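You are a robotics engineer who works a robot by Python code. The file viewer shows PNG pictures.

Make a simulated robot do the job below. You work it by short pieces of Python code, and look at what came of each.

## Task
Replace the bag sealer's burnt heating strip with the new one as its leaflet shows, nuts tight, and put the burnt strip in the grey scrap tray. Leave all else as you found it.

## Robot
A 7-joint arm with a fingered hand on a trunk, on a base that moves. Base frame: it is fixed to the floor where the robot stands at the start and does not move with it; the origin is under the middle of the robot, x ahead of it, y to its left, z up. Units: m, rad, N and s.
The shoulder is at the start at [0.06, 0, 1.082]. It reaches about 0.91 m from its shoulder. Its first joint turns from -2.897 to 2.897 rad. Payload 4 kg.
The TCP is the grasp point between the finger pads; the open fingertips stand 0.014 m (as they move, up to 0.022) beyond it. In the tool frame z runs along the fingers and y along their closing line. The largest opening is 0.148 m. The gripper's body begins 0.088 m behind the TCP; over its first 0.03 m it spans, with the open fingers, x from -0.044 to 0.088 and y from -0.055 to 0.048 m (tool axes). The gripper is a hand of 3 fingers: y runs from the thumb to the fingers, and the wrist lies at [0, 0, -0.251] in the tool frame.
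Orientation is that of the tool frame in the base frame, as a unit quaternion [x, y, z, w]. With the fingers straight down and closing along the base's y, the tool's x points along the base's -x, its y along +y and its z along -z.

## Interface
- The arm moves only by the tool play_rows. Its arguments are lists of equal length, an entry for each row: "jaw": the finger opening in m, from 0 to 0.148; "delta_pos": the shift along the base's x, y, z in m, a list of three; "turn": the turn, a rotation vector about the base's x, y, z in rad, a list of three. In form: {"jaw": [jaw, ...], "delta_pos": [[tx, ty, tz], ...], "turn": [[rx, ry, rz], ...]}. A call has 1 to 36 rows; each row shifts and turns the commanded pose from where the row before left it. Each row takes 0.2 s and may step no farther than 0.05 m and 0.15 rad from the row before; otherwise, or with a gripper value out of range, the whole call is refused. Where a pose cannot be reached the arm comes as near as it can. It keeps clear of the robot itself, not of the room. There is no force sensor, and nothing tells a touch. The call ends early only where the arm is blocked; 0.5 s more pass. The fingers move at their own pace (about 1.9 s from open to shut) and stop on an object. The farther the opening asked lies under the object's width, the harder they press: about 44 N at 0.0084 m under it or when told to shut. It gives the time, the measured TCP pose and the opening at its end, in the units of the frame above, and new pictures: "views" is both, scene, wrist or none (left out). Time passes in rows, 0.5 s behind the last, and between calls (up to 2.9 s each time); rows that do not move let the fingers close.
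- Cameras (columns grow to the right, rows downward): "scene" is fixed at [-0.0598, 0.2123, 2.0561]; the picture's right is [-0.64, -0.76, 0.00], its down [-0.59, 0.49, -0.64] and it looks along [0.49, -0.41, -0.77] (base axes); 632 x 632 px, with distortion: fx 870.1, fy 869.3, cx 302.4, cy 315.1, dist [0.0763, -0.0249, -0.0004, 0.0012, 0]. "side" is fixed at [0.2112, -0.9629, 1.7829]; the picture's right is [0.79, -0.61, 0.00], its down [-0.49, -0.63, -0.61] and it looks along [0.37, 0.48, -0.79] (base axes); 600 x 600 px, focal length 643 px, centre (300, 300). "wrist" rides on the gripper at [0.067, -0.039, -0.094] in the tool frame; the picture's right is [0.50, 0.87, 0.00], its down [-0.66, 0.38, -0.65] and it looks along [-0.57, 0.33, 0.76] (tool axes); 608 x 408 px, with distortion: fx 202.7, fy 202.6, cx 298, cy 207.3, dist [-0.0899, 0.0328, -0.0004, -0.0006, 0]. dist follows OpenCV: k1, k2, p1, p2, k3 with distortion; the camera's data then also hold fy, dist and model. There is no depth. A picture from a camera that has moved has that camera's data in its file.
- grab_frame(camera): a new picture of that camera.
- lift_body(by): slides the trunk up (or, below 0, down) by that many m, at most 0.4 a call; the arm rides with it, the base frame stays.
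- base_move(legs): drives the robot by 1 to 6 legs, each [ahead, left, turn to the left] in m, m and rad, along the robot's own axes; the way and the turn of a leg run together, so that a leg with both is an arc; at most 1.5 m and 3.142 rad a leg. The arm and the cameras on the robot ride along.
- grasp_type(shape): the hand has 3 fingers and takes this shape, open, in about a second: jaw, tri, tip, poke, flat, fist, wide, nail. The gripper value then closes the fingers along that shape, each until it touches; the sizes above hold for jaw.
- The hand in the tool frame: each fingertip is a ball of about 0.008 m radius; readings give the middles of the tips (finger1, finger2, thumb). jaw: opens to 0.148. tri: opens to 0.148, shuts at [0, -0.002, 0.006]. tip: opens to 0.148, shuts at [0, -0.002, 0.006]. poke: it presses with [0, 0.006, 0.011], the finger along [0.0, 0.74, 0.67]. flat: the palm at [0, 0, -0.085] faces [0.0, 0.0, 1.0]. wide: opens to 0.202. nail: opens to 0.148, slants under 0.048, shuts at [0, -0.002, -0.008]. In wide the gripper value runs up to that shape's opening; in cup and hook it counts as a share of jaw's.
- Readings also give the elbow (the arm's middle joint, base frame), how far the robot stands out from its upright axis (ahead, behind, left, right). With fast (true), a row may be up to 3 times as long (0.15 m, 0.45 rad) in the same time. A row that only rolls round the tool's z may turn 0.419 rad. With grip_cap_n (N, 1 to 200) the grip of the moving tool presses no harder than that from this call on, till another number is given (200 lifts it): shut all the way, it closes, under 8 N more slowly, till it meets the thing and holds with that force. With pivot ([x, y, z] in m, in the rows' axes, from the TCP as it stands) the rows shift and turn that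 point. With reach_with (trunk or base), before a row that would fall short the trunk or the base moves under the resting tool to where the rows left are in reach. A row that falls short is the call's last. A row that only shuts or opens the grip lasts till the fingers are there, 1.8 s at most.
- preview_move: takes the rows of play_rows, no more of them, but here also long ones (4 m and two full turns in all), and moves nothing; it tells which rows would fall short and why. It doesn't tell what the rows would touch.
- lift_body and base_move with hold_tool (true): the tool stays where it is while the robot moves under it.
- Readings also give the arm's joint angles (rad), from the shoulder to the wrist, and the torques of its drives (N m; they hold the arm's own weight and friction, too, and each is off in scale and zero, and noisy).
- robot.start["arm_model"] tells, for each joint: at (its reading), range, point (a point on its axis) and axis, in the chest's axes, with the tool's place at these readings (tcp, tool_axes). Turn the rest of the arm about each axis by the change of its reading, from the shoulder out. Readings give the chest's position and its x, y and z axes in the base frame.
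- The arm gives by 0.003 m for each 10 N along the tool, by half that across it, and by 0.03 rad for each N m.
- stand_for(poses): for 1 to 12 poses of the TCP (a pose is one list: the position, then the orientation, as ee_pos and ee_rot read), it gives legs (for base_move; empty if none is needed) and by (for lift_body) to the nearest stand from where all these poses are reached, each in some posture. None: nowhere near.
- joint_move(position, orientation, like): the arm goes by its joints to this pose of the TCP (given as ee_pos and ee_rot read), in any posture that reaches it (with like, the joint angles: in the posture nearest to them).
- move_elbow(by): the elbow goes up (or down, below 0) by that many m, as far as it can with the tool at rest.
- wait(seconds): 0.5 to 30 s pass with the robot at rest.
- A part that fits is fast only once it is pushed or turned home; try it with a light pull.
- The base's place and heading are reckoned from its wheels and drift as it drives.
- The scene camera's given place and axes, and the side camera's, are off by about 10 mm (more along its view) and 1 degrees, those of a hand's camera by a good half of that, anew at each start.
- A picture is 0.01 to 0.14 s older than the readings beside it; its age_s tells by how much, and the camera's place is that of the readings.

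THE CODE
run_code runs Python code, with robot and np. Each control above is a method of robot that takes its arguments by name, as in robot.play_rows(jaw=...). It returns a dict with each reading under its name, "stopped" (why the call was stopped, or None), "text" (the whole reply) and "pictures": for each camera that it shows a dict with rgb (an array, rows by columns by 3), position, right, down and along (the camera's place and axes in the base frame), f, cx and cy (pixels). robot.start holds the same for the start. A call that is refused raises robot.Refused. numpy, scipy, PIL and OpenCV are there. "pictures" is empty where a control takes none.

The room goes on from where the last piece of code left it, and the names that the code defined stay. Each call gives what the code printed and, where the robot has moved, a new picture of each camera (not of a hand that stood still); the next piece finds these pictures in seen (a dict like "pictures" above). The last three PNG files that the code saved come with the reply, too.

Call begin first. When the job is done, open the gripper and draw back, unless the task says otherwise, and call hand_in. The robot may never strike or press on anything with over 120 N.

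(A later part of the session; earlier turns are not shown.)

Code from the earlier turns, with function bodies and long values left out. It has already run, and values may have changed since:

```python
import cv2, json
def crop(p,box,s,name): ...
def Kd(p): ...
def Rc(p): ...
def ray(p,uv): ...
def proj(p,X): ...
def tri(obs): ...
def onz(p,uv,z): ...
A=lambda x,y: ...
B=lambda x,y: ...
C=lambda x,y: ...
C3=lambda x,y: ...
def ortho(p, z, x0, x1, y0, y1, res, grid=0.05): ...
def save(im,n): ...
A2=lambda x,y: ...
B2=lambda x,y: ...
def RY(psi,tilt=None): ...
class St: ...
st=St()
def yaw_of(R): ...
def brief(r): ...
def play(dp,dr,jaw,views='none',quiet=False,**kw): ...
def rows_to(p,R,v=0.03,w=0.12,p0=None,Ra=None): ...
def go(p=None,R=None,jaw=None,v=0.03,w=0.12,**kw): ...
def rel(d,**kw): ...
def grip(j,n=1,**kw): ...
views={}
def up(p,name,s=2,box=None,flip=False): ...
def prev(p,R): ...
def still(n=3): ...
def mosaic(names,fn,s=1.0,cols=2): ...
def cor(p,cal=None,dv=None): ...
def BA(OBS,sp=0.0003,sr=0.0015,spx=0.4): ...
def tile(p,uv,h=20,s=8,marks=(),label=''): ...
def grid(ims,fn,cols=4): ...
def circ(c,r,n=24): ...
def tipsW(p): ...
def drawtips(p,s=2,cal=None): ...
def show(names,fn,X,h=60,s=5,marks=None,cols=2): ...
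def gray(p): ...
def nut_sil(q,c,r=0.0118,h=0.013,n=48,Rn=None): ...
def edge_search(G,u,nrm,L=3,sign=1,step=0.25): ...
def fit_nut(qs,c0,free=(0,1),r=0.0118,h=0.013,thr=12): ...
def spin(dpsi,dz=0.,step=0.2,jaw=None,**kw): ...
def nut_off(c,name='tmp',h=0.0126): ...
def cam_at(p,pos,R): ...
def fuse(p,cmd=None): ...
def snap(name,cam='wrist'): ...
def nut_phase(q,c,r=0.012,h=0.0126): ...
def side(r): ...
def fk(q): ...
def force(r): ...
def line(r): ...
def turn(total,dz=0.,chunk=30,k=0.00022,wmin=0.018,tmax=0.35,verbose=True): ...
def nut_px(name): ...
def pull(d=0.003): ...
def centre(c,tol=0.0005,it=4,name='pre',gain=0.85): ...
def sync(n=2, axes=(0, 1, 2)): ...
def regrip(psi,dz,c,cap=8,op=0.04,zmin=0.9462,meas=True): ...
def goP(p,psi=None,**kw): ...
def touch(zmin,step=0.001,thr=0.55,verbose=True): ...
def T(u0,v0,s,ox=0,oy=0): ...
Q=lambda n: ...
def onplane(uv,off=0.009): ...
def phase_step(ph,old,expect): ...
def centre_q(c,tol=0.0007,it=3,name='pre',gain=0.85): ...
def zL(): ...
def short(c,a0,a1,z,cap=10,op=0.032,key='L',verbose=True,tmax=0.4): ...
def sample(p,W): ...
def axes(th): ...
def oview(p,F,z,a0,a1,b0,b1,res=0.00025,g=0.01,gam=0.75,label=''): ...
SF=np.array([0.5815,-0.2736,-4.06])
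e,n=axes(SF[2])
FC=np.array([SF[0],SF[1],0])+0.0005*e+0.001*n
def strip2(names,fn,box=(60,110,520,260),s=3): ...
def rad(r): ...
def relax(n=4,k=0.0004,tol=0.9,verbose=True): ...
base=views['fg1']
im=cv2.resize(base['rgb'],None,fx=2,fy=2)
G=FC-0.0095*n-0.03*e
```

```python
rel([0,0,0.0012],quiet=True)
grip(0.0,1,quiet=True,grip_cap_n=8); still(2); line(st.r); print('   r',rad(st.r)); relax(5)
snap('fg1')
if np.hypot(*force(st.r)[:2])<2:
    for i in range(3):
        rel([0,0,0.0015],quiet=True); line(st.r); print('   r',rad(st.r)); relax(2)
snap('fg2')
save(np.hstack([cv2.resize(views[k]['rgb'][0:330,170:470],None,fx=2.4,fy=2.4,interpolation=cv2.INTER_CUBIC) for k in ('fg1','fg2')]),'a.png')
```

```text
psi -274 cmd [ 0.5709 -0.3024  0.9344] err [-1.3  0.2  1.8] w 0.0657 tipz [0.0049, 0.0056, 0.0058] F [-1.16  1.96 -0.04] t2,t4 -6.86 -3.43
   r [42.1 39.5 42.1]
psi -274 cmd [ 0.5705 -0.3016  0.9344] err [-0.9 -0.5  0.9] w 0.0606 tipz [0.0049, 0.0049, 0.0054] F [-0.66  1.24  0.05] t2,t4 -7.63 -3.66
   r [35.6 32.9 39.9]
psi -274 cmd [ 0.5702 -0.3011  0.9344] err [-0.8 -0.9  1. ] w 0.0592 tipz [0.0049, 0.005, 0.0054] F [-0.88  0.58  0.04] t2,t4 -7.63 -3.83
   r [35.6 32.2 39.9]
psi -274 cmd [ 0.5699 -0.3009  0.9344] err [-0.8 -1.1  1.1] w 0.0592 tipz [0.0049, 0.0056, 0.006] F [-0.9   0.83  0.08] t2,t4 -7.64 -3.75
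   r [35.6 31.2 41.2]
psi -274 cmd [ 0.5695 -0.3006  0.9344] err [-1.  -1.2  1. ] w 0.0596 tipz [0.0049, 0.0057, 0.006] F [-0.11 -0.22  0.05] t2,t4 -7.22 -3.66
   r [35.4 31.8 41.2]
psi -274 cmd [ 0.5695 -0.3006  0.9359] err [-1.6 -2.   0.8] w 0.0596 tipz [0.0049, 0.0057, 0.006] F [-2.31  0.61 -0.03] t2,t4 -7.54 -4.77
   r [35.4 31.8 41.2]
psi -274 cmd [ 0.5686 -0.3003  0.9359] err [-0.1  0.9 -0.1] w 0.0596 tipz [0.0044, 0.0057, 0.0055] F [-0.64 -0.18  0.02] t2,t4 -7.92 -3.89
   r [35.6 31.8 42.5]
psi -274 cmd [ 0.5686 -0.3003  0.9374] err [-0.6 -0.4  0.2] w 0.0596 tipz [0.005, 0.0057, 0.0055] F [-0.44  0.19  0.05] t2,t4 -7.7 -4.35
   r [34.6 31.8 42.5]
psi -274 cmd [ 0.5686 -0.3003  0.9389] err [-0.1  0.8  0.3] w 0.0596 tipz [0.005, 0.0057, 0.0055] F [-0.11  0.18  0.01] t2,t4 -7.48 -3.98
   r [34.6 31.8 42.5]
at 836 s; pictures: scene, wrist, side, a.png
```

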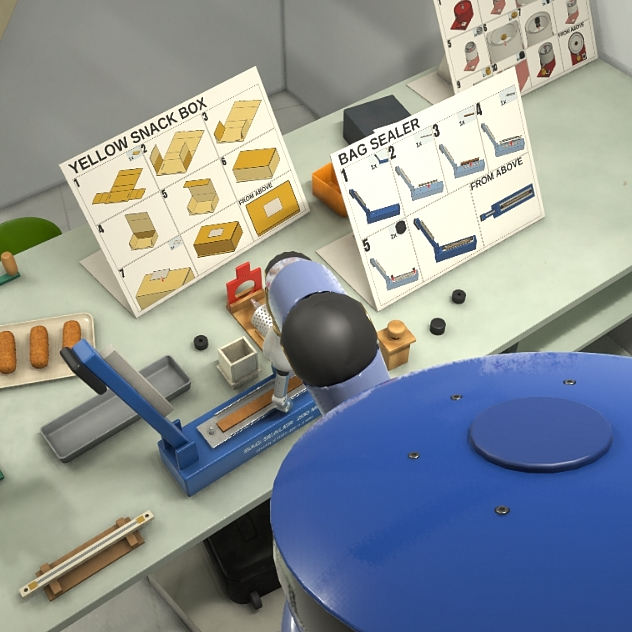

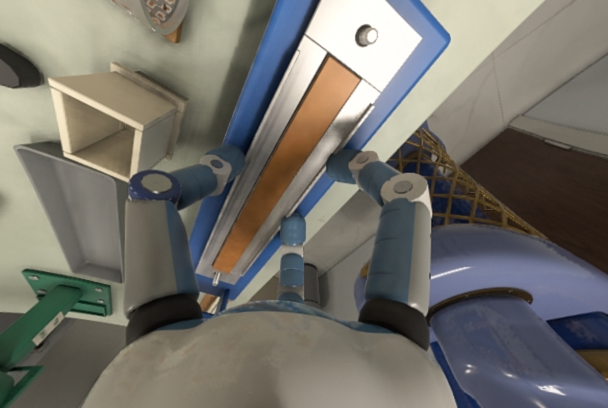

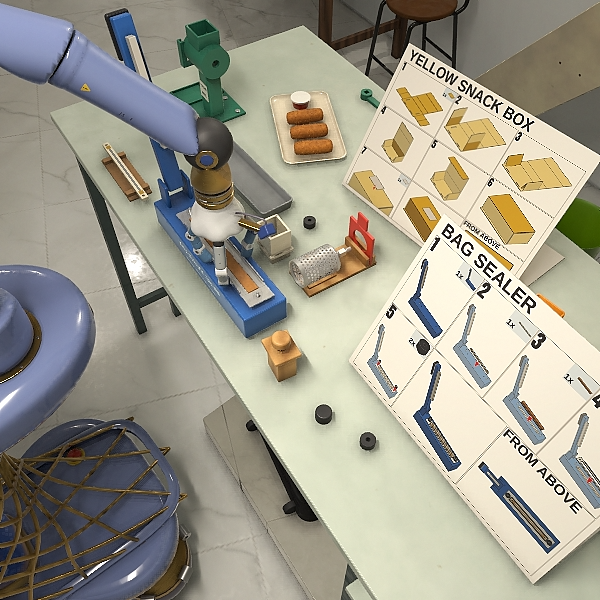

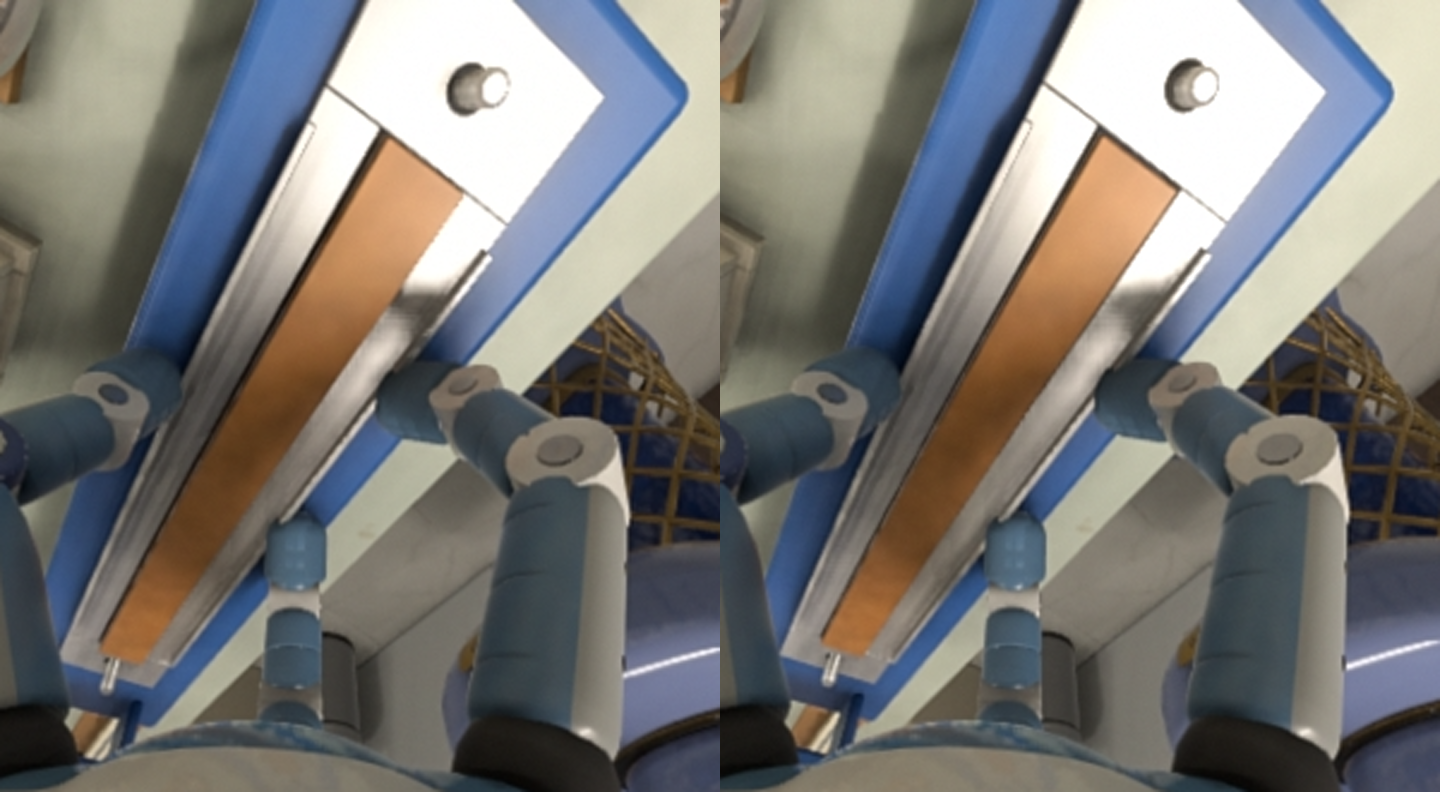

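```python
names=[]
for i in range(6):
    rel([0,0,0.003],v=0.0015,quiet=True); line(st.r); print('   r',rad(st.r)); relax(2); snap('fl%d'%i); names.append('fl%d'%i)
    if st.r['grip_width']<0.054: break
def ends(names,fn,c1=(368,38),c2=(215,272),h=32,s=5):
    grid([tile(views[k],c1,h,s,label=k) for k in names]+[tile(views[k],c2,h,s,label=k) for k in names],fn,len(names))
ends(names[::2]+names[-1:],'a.png')
```

```text
psi -274 cmd [ 0.5686 -0.3003  0.9419] err [-0.6 -0.5 -0.4] w 0.0573 tipz [0.0039, 0.0038, 0.0068] F [-0.33  0.42  0.05] t2,t4 -7.34 -3.93
   r [31.3 28.4 40.4]
psi -274 cmd [ 0.5686 -0.3003  0.9449] err [-1.1  0.4  0.4] w 0.0573 tipz [0.0039, 0.0038, 0.0068] F [ 0.25 -0.47  0.06] t2,t4 -7.76 -4.01
   r [31.3 28.4 40.4]
psi -274 cmd [ 0.5686 -0.3003  0.9479] err [-0.2 -0.6 -0.1] w 0.0573 tipz [0.0039, 0.0038, 0.0068] F [-0.29 -1.68  0.05] t2,t4 -7.55 -4.32
   r [31.3 28.4 40.4]
psi -274 cmd [ 0.5684 -0.301   0.9479] err [-0.3 -0.3  0.4] w 0.0573 tipz [0.0039, 0.0038, 0.0068] F [-0.27 -0.21 -0.02] t2,t4 -7.72 -3.87
   r [31.3 28.4 40.4]
psi -274 cmd [ 0.5684 -0.301   0.9509] err [ 0.1  0.1 -1.7] w 0.057 tipz [0.0039, 0.0038, 0.0068] F [ 0.38 -0.79  0.03] t2,t4 -7.25 -4.21
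   r [31.3 28.4 40.4]
psi -274 cmd [ 0.5684 -0.301   0.9539] err [0.4 0.9 0.2] w 0.057 tipz [0.0039, 0.0038, 0.0068] F [ 0.   -0.29  0.05] t2,t4 -7.47 -4.24
   r [31.3 28.4 40.4]
psi -274 cmd [ 0.5684 -0.301   0.9569] err [-0.1  0.3 -0.7] w 0.0575 tipz [0.0039, 0.0035, 0.0068] F [0.07 0.25 0.03] t2,t4 -7.39 -4.21
   r [31.3 28.7 40.4]
at 841 s; pictures: scene, wrist, side, a.png
```

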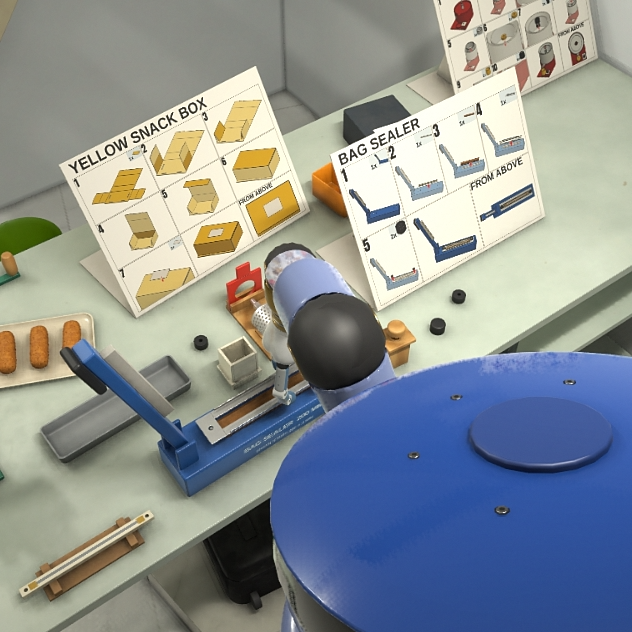

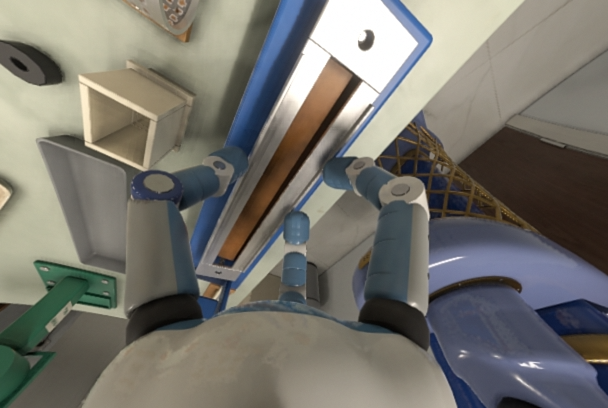

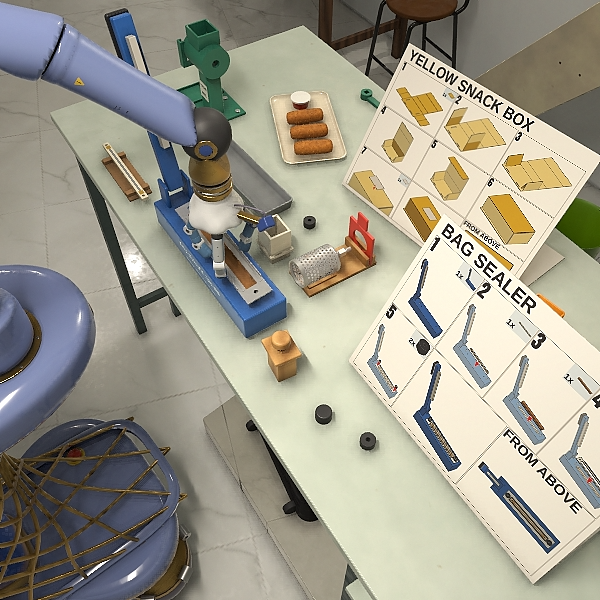

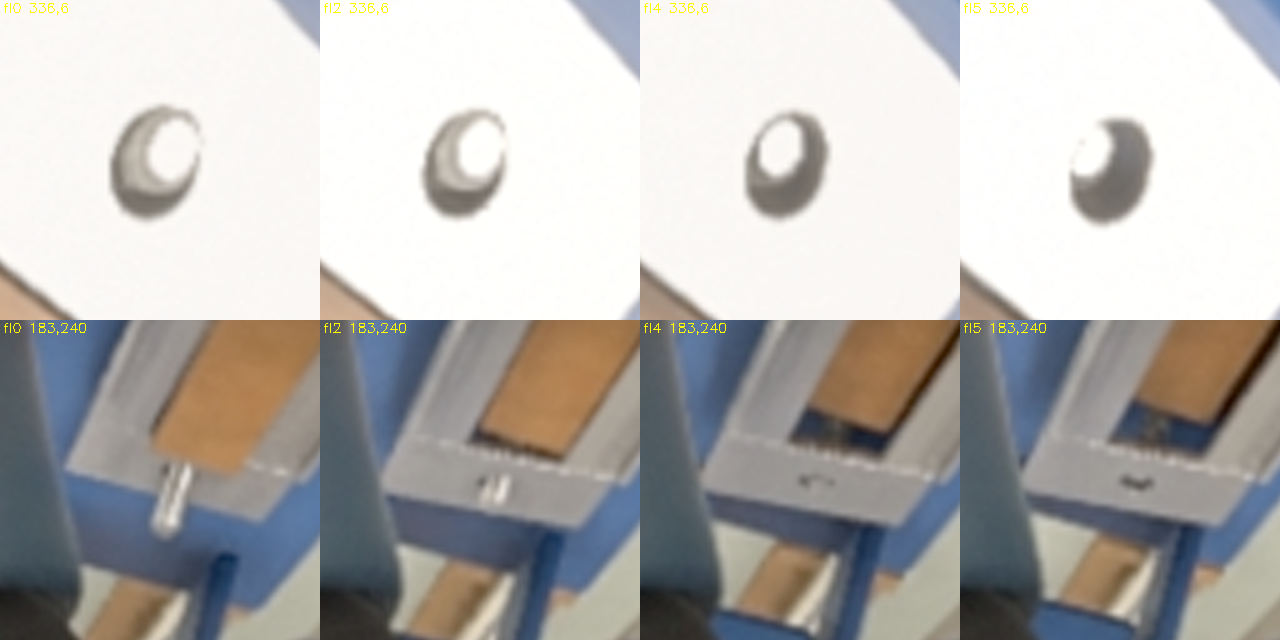

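```python
fl_ref=dict(views['fl5'])
save(ortho(cor(views['parkR']),0.86,0.40,0.66,-0.88,-0.50,0.0004,0.02),'b.png')
goP([st.p[0],st.p[1],0.99],v=0.008); line(st.r); print('   r',rad(st.r))
goP([0.50,-0.42,0.99],v=0.012); goP([0.47,-0.725,0.985],v=0.012); line(st.r); print('   r',rad(st.r),st.r['joint angles'])
goP([0.47,-0.725,0.91],v=0.008); sync(); line(st.r); p=snap('fp0'); up(p,'a.png',2)
```

```text
psi -274 cmd [ 0.5684 -0.301   0.99  ] err [-0.2 -0.1  0.3] w 0.0569 tipz [0.0039, 0.0035, 0.0068] F [-0.3  -0.46 -0.03] t2,t4 -6.5 -4.43
   r [31.3 28.7 40.4]
psi -274 cmd [ 0.47  -0.725  0.985] err [-1.9  0.8  1.6] w 0.0564 tipz [0.0037, 0.0035, 0.0061] F [-0.43  0.14 -0.04] t2,t4 -13.51 -4.32
   r [30.8 28.7 39.1] [0.756, 0.927, -0.709, 0.986, 0.56, 1.393, 1.873]
psi -274 cmd [ 0.4677 -0.7244  0.9085] err [-0.2 -0.4  0.4] w 0.0549 tipz [0.0035, 0.005, 0.0061] F [-0.16 -0.07 -0.  ] t2,t4 -13.66 -4.24
at 854 s; pictures: scene, wrist, side, b.png, a.png
```

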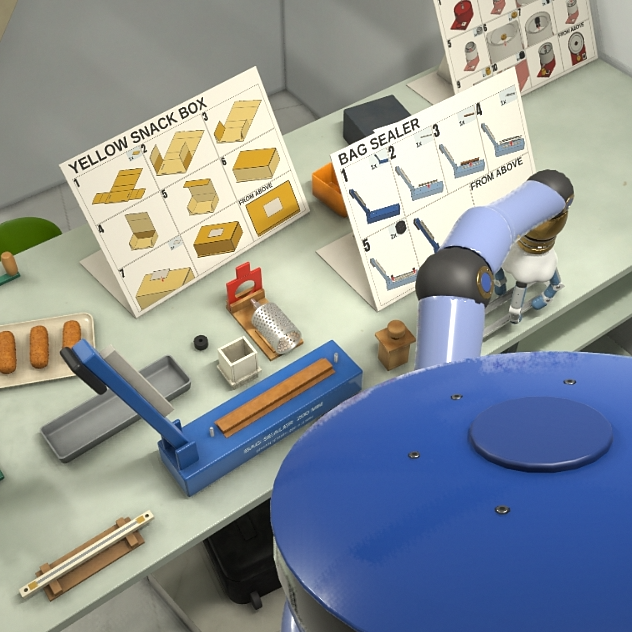

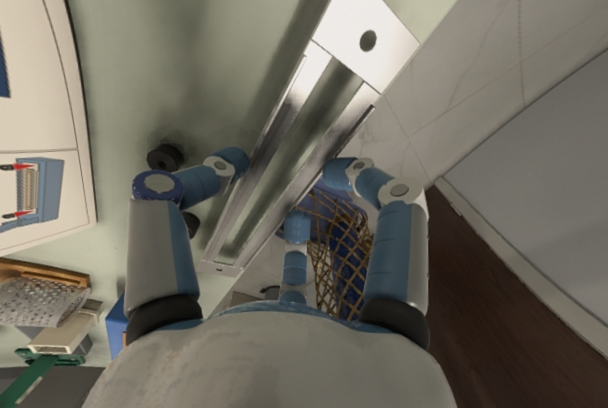

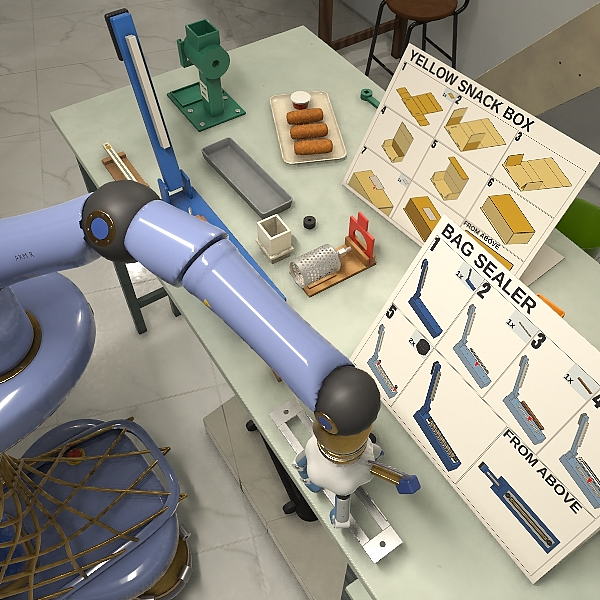

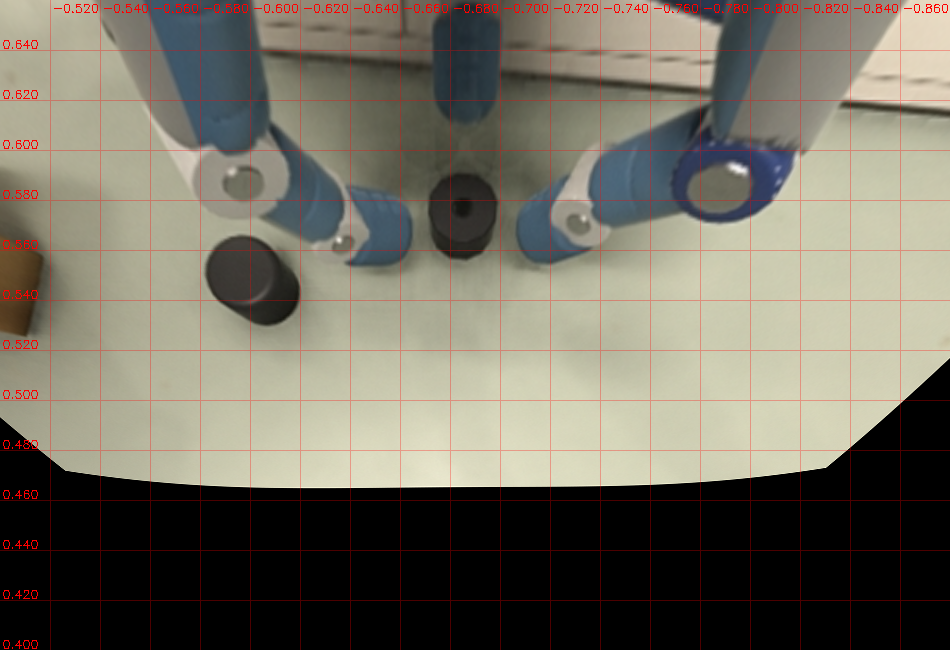

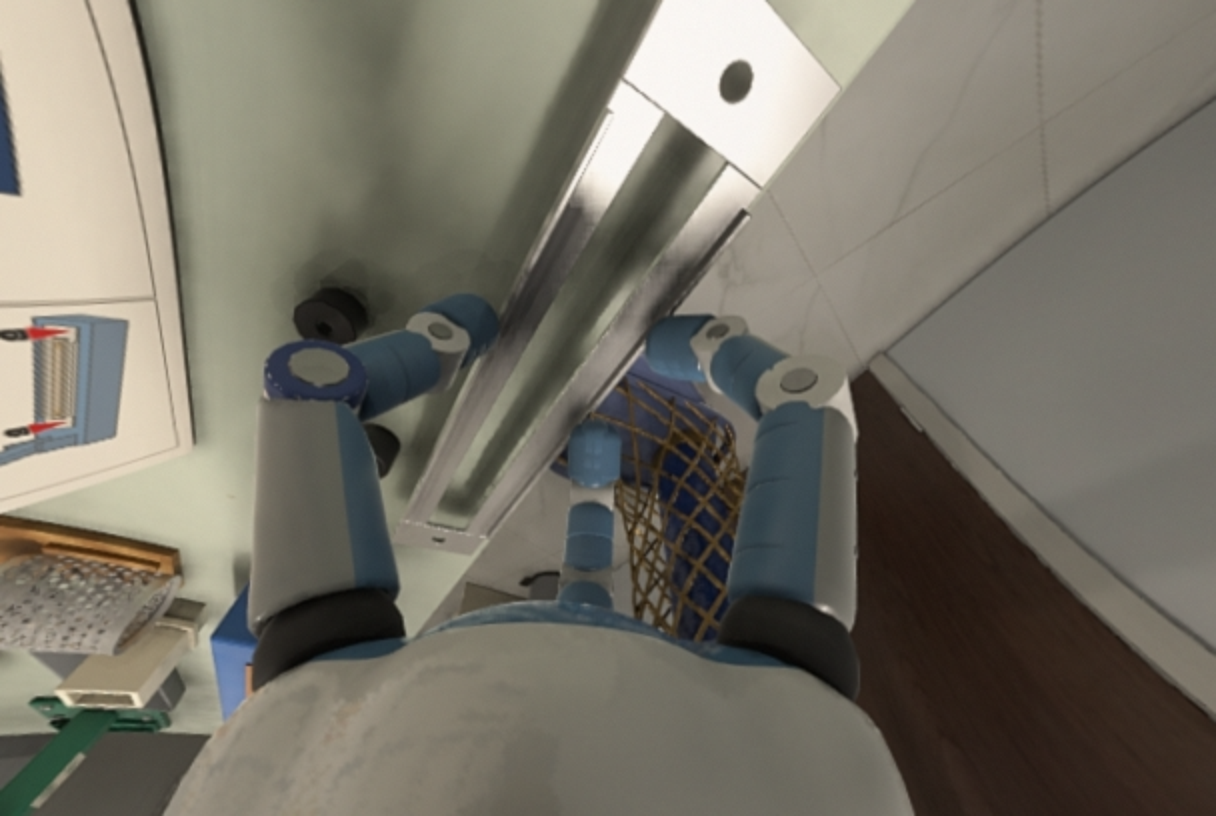

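```python
print(st.r['fingertips'])
q=cor(views['fp0'])
print('edge',onz(q,(457,0),0.86),onz(q,(212,315),0.86))
zf=st.p[2]-0.010
print('frame corners',onz(q,(420,44),zf),onz(q,(243,277),zf-0.005),onz(q,(196,270),zf-0.005),'hole',onz(q,(368,40),zf))
goP([0.474,-0.725,0.885],v=0.005); line(st.r)
print(touch(0.8745,step=0.001,thr=0.5)); print(st.r['fingertips']); p=snap('fp1'); up(p,'a.png',2)
```

```text
[[0.0245, 0.0188, 0.0035], [-0.0221, 0.0184, 0.005], [-0.0001, -0.0391, 0.0061]]
edge [ 0.4278 -0.8559  0.86  ] [ 0.4685 -0.3512  0.86  ]
frame corners [ 0.4475 -0.8256  0.8985] [ 0.4624 -0.5826  0.8935] [ 0.5143 -0.5707  0.8935] hole [ 0.4703 -0.8155  0.8985]
psi -274 cmd [ 0.474 -0.725  0.885] err [ 0.6 -0.1  1.5] w 0.0549 tipz [0.0035, 0.005, 0.0061] F [-0.32  0.29 -0.03] t2,t4 -14.24 -3.96
psi -274 cmd [ 0.474 -0.725  0.884] err [0.9 0.6 1.9] w 0.0549 tipz [0.0035, 0.005, 0.0061] F [-0.47  0.34 -0.01] t2,t4 -13.35 -4.22
psi -274 cmd [ 0.474 -0.725  0.883] err [-0.4  0.1  1.6] w 0.0549 tipz [0.0034, 0.0055, 0.0061] F [0.02 0.08 0.02] t2,t4 -13.42 -4.34
psi -274 cmd [ 0.474 -0.725  0.882] err [0.3 0.5 0.4] w 0.0553 tipz [0.0034, 0.0037, 0.0061] F [-0.38  0.68 -0.02] t2,t4 -13.28 -4.2
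psi -274 cmd [ 0.474 -0.725  0.881] err [1.5 0.1 1.4] w 0.0553 tipz [0.0055, 0.0037, 0.0061] F [-0.26  0.58  0.02] t2,t4 -13.27 -4.18
psi -274 cmd [ 0.474 -0.725  0.88 ] err [ 0.  -0.5  1.3] w 0.0553 tipz [0.0037, 0.0037, 0.0061] F [-0.23  0.51  0.  ] t2,t4 -13.43 -4.14
psi -274 cmd [ 0.474 -0.725  0.879] err [1.4 0.3 2.9] w 0.0553 tipz [0.0052, 0.0037, 0.0061] F [-0.33  0.49 -0.01] t2,t4 -13.35 -4.2
psi -274 cmd [ 0.474 -0.725  0.878] err [ 1.  -1.3  1.6] w 0.0553 tipz [0.0039, 0.0037, 0.0061] F [-0.37  0.64  0.01] t2,t4 -12.88 -4.05
psi -274 cmd [ 0.474 -0.725  0.877] err [ 1.  -1.3  2.2] w 0.0554 tipz [0.0039, 0.0037, 0.0061] F [-0.06  0.42  0.04] t2,t4 -12.38 -3.36
True
[[0.0261, 0.0174, 0.0039], [-0.0215, 0.0177, 0.0037], [-0.0001, -0.0391, 0.0061]]
at 860 s; pictures: scene, wrist, side, a.png
```

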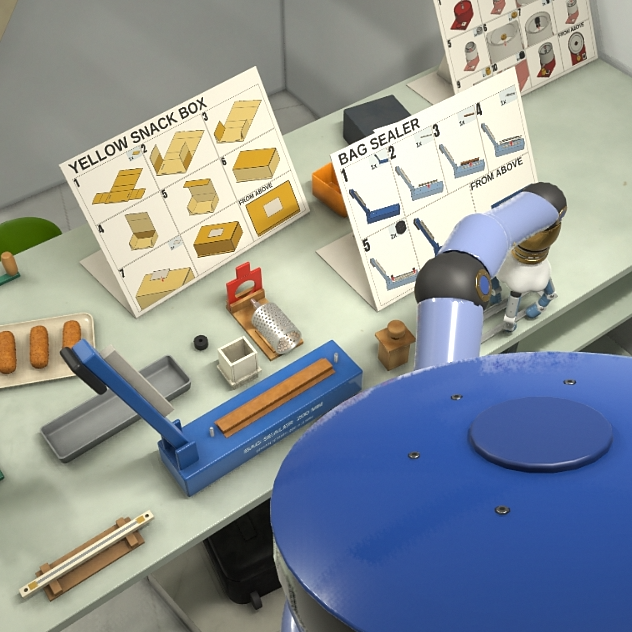

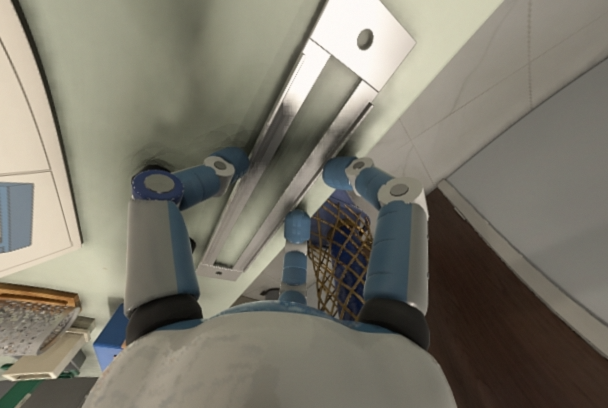

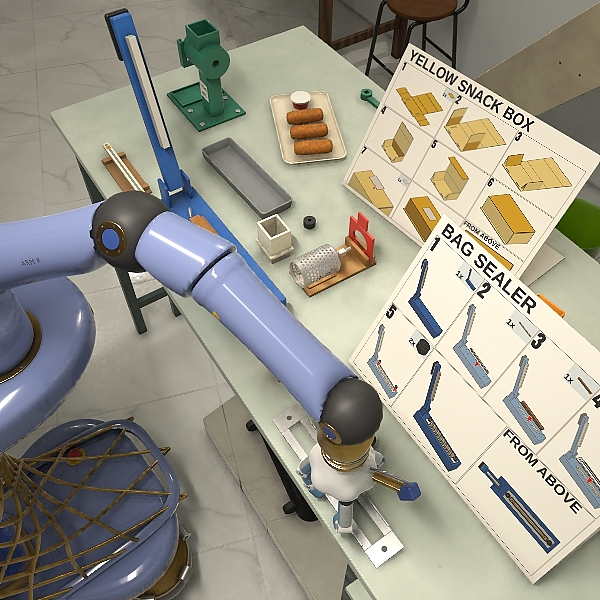

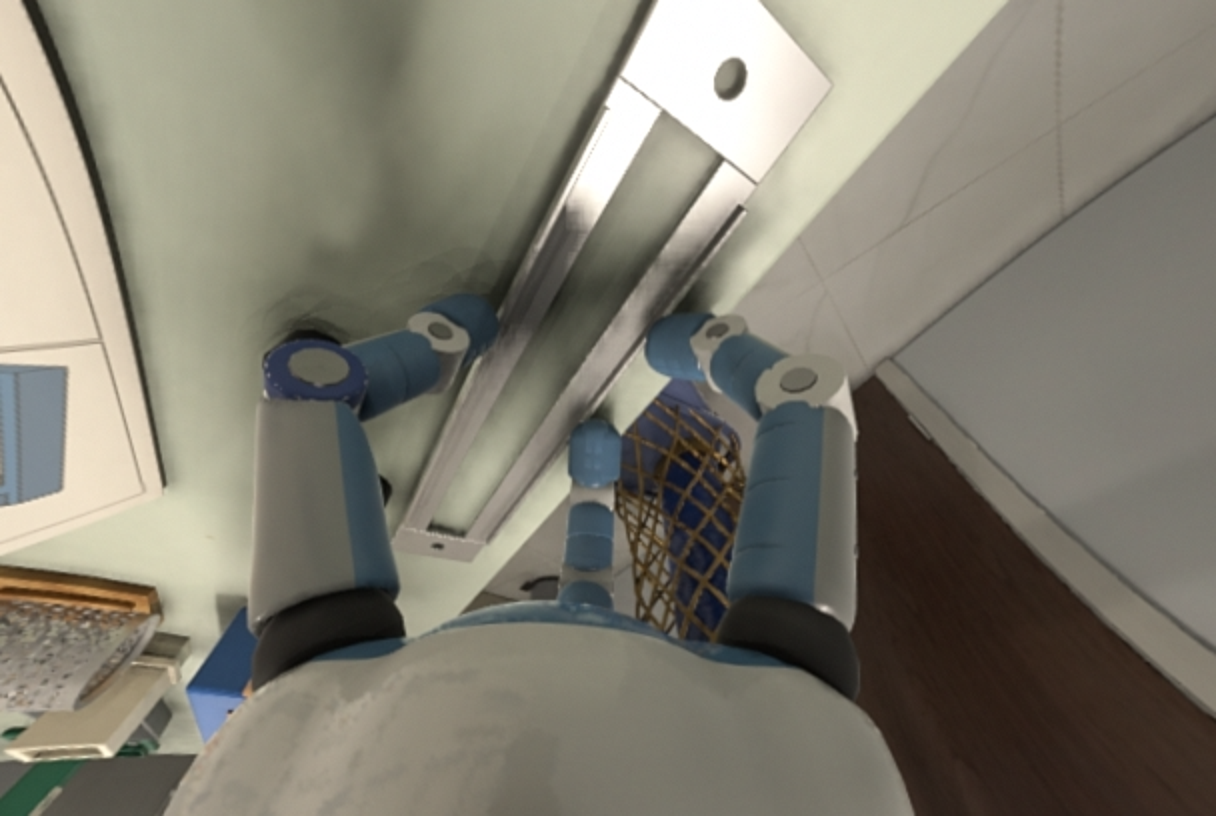

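```python
rel([0,0,0.0015],quiet=True); grip(0.086,1,quiet=True); line(st.r); snap('fp2'); rel([0,0,0.004],quiet=True); print(sync()*1000); line(st.r)
print(touch(0.872,step=0.0008,thr=0.4)); ztab=st.r['ee_pos'][2]
rel([0,0,0.0014],quiet=True)
grip(0.0,1,quiet=True,grip_cap_n=8); still(5); line(st.r); print(st.r['fingertips']); snap('fp3')
rel([0,0,0.007],v=0.002,quiet=True); line(st.r); print(st.r['fingertips']); snap('fp4')
st.r=robot.wait(seconds=20); line(st.r); print(st.r['fingertips']); snap('fp5')
ends(['fp2','fp3','fp4','fp5'],'a.png')
```

```text
psi -274 cmd [ 0.474  -0.725   0.8785] err [-0.4 -0.4 -0. ] w 0.0859 tipz [0.0053, 0.0062, 0.0065] F [-0.14  0.13  0.01] t2,t4 -13.21 -3.91
[0.7765 0.603  1.2303]
psi -274 cmd [ 0.4748 -0.7244  0.8837] err [-0.1 -0.1 -0.7] w 0.086 tipz [0.0053, 0.0063, 0.0065] F [-0.16  0.17  0.  ] t2,t4 -13.3 -3.93
psi -274 cmd [ 0.4748 -0.7244  0.8829] err [-0.1 -0.1  0.1] w 0.086 tipz [0.0053, 0.0063, 0.0065] F [-0.11  0.1   0.  ] t2,t4 -13.29 -3.95
psi -274 cmd [ 0.4748 -0.7244  0.8821] err [-0.9 -2.3 -1.1] w 0.086 tipz [0.0053, 0.0063, 0.0065] F [-0.4   0.32 -0.05] t2,t4 -13.26 -3.98
psi -274 cmd [ 0.4748 -0.7244  0.8813] err [-1.  -0.6  1.3] w 0.086 tipz [0.0053, 0.0063, 0.0065] F [-0.21 -0.08  0.02] t2,t4 -13.22 -4.03
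psi -274 cmd [ 0.4748 -0.7244  0.8805] err [ 0.3 -0.  -0.5] w 0.086 tipz [0.0053, 0.0063, 0.0065] F [-0.22  0.28 -0.02] t2,t4 -13.19 -3.97
psi -274 cmd [ 0.4748 -0.7244  0.8797] err [ 0.3 -0.   0.3] w 0.086 tipz [0.0053, 0.0063, 0.0065] F [-0.14  0.25  0.  ] t2,t4 -13.35 -3.87
psi -274 cmd [ 0.4748 -0.7244  0.8789] err [-0.1 -0.8  1. ] w 0.086 tipz [0.0053, 0.0063, 0.0065] F [-0.24  0.35  0.  ] t2,t4 -13.23 -3.88
psi -274 cmd [ 0.4748 -0.7244  0.8781] err [-0.1 -0.8  1.8] w 0.086 tipz [0.0053, 0.0063, 0.0065] F [-0.12  0.17  0.  ] t2,t4 -13.38 -3.88
psi -274 cmd [ 0.4748 -0.7244  0.8773] err [ 0.  -1.5 -0.3] w 0.086 tipz [0.0053, 0.0063, 0.0065] F [-0.3   0.38 -0.03] t2,t4 -13.16 -3.74
psi -274 cmd [ 0.4748 -0.7244  0.8765] err [ 0.2  0.7 -1. ] w 0.086 tipz [0.0053, 0.0063, 0.0065] F [0.06 0.37 0.03] t2,t4 -13.59 -3.77
psi -274 cmd [ 0.4748 -0.7244  0.8757] err [-0.4 -0.5  0.1] w 0.086 tipz [0.0053, 0.0063, 0.0065] F [-0.35  0.29 -0.02] t2,t4 -13.62 -3.7
psi -274 cmd [ 0.4748 -0.7244  0.8749] err [ 0.4 -1.4 -0.2] w 0.086 tipz [0.0053, 0.0063, 0.0065] F [ 0.13 -0.01  0.05] t2,t4 -13.12 -4.03
psi -274 cmd [ 0.4748 -0.7244  0.8741] err [ 0.6 -0.   1.1] w 0.0859 tipz [0.0053, 0.0067, 0.0065] F [-0.34 -0.39  0.06] t2,t4 -12.12 -3.62
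psi -274 cmd [ 0.4748 -0.7244  0.8733] err [0.5 0.1 1.8] w 0.0858 tipz [0.0053, 0.0067, 0.0065] F [-0.74 -0.31  0.01] t2,t4 -11.9 -3.48
psi -274 cmd [ 0.4748 -0.7244  0.8725] err [ 0.3 -0.   2.3] w 0.0858 tipz [0.0053, 0.0066, 0.0065] F [-0.9   0.14  0.02] t2,t4 -10.84 -2.96
True
psi -274 cmd [ 0.4748 -0.7244  0.8739] err [0.7 0.2 1.6] w 0.0562 tipz [0.0064, 0.0063, 0.0064] F [-1.79  0.52  0.05] t2,t4 -11.47 -3.53
[[0.0234, 0.0149, 0.0064], [-0.0251, 0.0158, 0.0063], [0.0001, -0.0448, 0.0064]]
psi -274 cmd [ 0.4748 -0.7244  0.8809] err [-0.3  0.6 -0.4] w 0.0482 tipz [0.0065, 0.0068, 0.0038] F [-0.57  0.2   0.02] t2,t4 -13.41 -3.96
[[0.02, 0.012, 0.0065], [-0.0097, 0.0066, 0.0068], [-0.0005, -0.0465, 0.0038]]
psi -274 cmd [ 0.4748 -0.7244  0.8809] err [-0.1  0.4 -0.1] w 0.0002 tipz [0.0076, 0.007, 0.0057] F [-0.11  0.18  0.01] t2,t4 -13.29 -3.92
[[0.0062, 0.0026, 0.0076], [-0.0058, 0.0025, 0.007], [0.0003, -0.0077, 0.0057]]
at 893 s; pictures: scene, wrist, side, a.png
```

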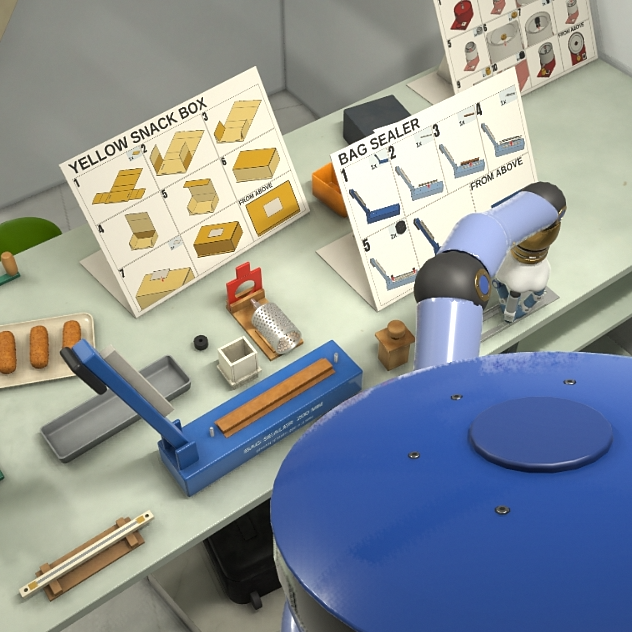

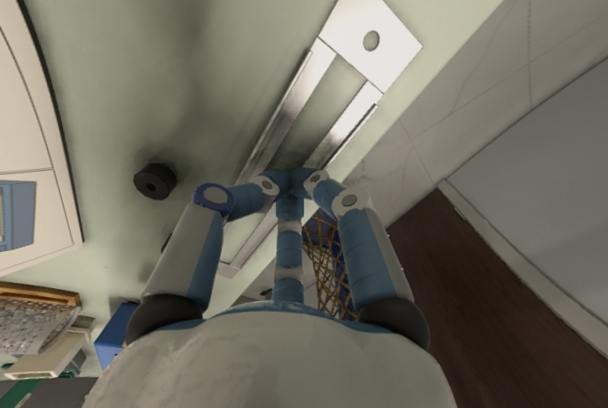

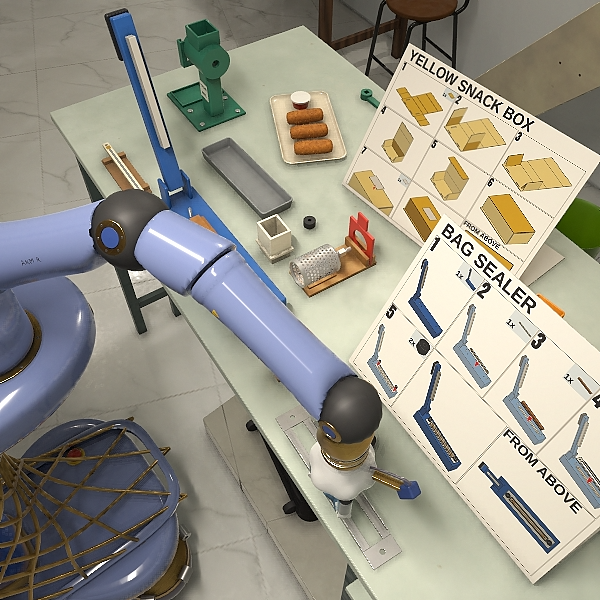

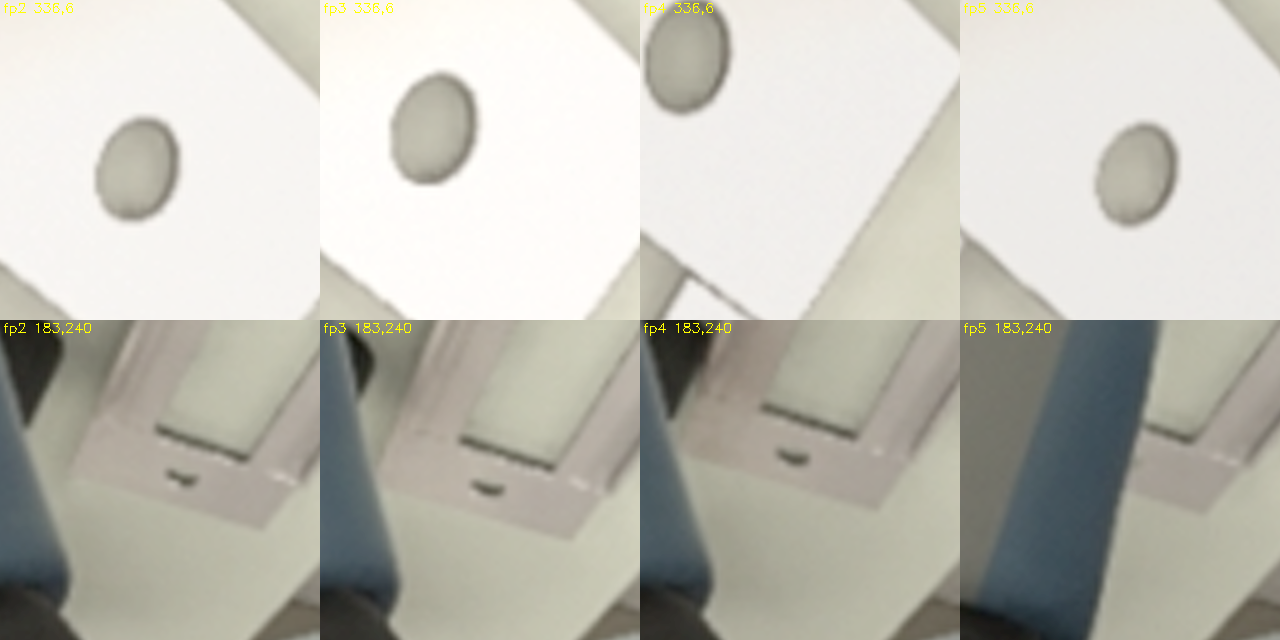

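```python
goP([st.p[0],st.p[1],0.92],v=0.008); grip(0.11,1,quiet=True,grip_cap_n=20); sync(); snap('fv0')
goP([0.50,-0.70,0.93],-214); sync(); snap('fv1')
goP([0.475,-0.70,0.93],-34); sync(); snap('fv2')
FF=np.array([0.486,-0.695,-4.5])
save(np.vstack([oview(cor(views[k]),FF,0.862,-0.15,0.15,-0.055,0.055,0.00024,label=k) for k in ('fv0','fv1','fv2')]),'a.png')
```

```text
at 906 s; pictures: scene, wrist, side, a.png
```

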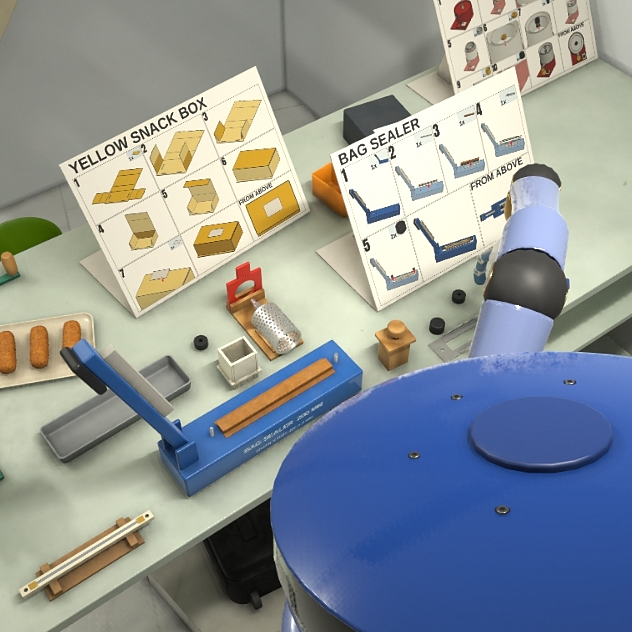

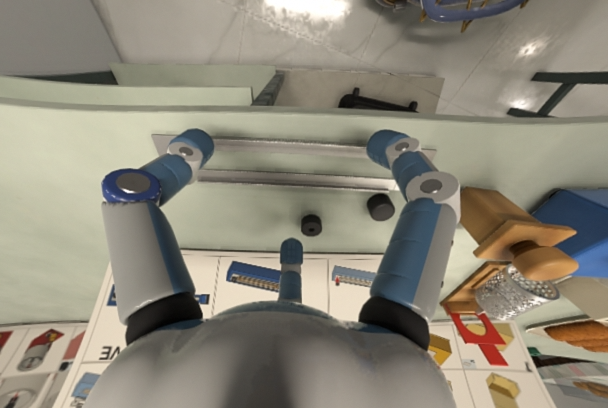

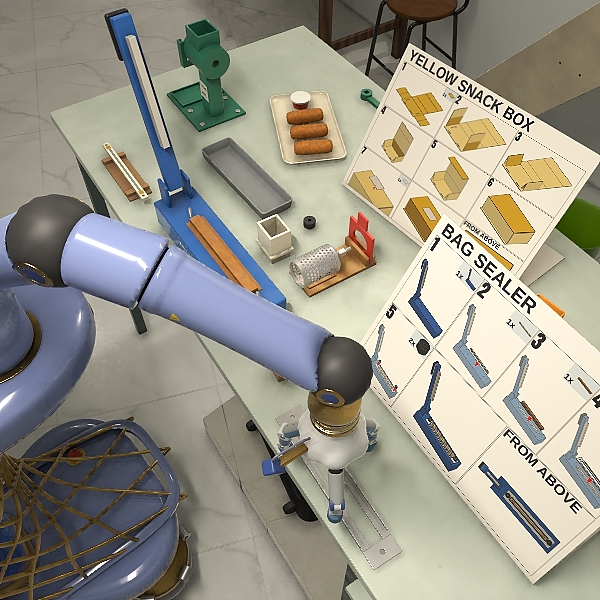

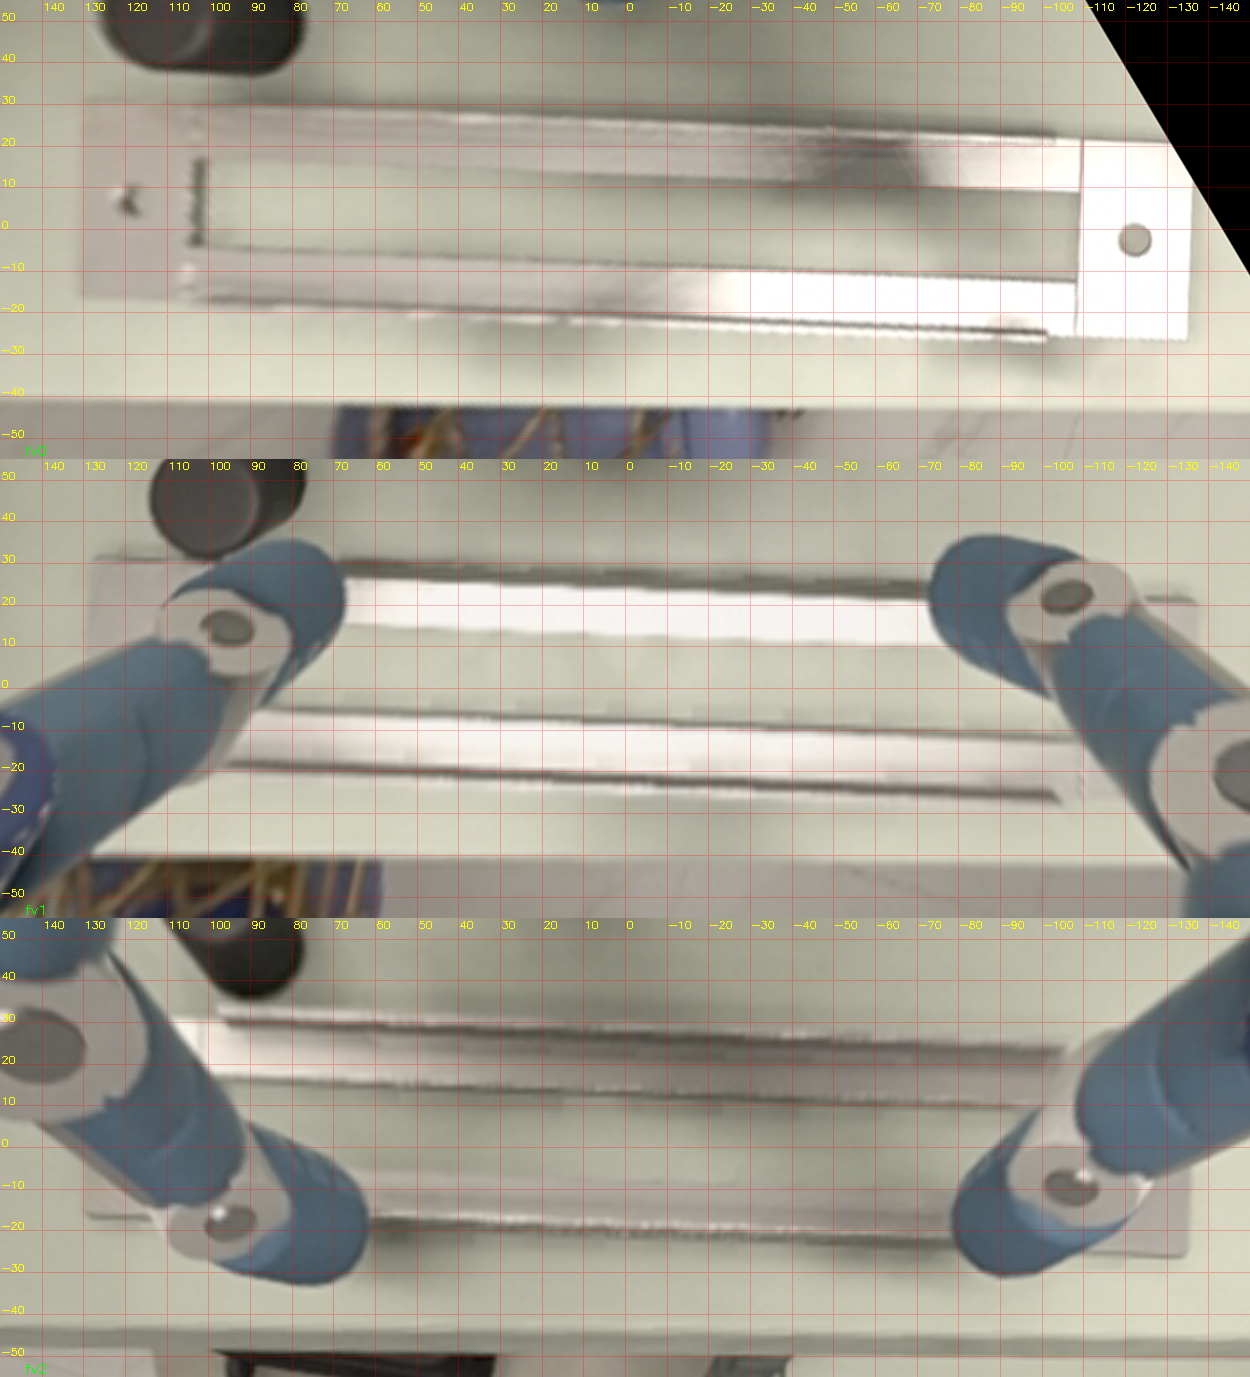

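```python
e1,n1=axes(FF[2]); c=np.array([FF[0],FF[1],0])-0.002*e1+0.0023*n1; FF=np.array([c[0],c[1],-6.6]); e1,n1=axes(FF[2])
G=c-0.011*n1
goP([G[0],G[1],0.94]); spin(-276.6-st.psi,step=0.2); goP([G[0],G[1],0.895],v=0.01,jaw=0.088); goP([G[0],G[1],0.881],v=0.004); sync(); goP([G[0],G[1],0.880]); snap('fp2')
print(touch(0.871,step=0.001,thr=0.5,verbose=False)); line(st.r)
def tips(): print('    tips',(np.array(st.r['fingertips'])*1000).round(1).tolist())
grip(0.0,1,quiet=True,grip_cap_n=20); still(6); line(st.r); tips(); snap('fp3')
grip(0.0,1,quiet=True,grip_cap_n=13); still(3); line(st.r); tips()
for i in range(4):
    rel([0,0,0.002],quiet=True); line(st.r); tips()
    if st.r['grip_width']<0.045: break
snap('fp4')
save(np.hstack([cv2.resize(views[k]['rgb'][0:330,170:470],None,fx=2.4,fy=2.4,interpolation=cv2.INTER_CUBIC) for k in ('fp3','fp4')]),'a.png')
```

```text
True
psi -277 cmd [ 0.4772 -0.6959  0.873 ] err [1.8 0.8 1.8] w 0.088 tipz [0.0057, 0.0063, 0.0071] F [-0.04  0.51  0.05] t2,t4 -10.49 -2.9
psi -277 cmd [ 0.4772 -0.6959  0.873 ] err [-0.3  1.1  2.7] w 0.0584 tipz [0.0071, 0.0065, 0.0056] F [-2.35 -0.22  0.02] t2,t4 -10.51 -2.54
    tips [[27.2, 16.1, 7.1], [-26.7, 16.2, 6.5], [-0.2, -45.0, 5.6]]
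psi -277 cmd [ 0.4772 -0.6959  0.873 ] err [-0.3  0.9  3. ] w 0.0478 tipz [0.0077, 0.0073, 0.0063] F [-2.52 -0.61 -0.01] t2,t4 -9.85 -2.6
    tips [[11.2, 8.2, 7.7], [-11.3, 8.0, 7.3], [-0.5, -53.0, 6.3]]
psi -277 cmd [ 0.4772 -0.6959  0.875 ] err [0.2 1.2 1.1] w 0.0458 tipz [0.0057, 0.0044, 0.006] F [-0.94 -0.6  -0.06] t2,t4 -11.69 -2.97
    tips [[5.3, 4.3, 5.7], [-6.4, 4.5, 4.4], [-0.2, -54.2, 6.0]]
psi -277 cmd [ 0.4772 -0.6959  0.877 ] err [ 0.6 -0.4 -0.1] w 0.0458 tipz [0.006, 0.0044, 0.006] F [ 0.39 -0.37  0.03] t2,t4 -12.09 -3.52
    tips [[5.2, 4.6, 6.0], [-6.4, 4.5, 4.4], [-0.2, -54.2, 6.0]]
psi -277 cmd [ 0.4772 -0.6959  0.879 ] err [-0.3  0.3  1. ] w 0.0394 tipz [0.0051, 0.0054, 0.0049] F [-1.09  0.24 -0.06] t2,t4 -11.87 -3.17
    tips [[5.7, 1.6, 5.1], [-6.5, 1.9, 5.4], [0.4, -46.9, 4.9]]
at 925 s; pictures: scene, wrist, side, a.png
```

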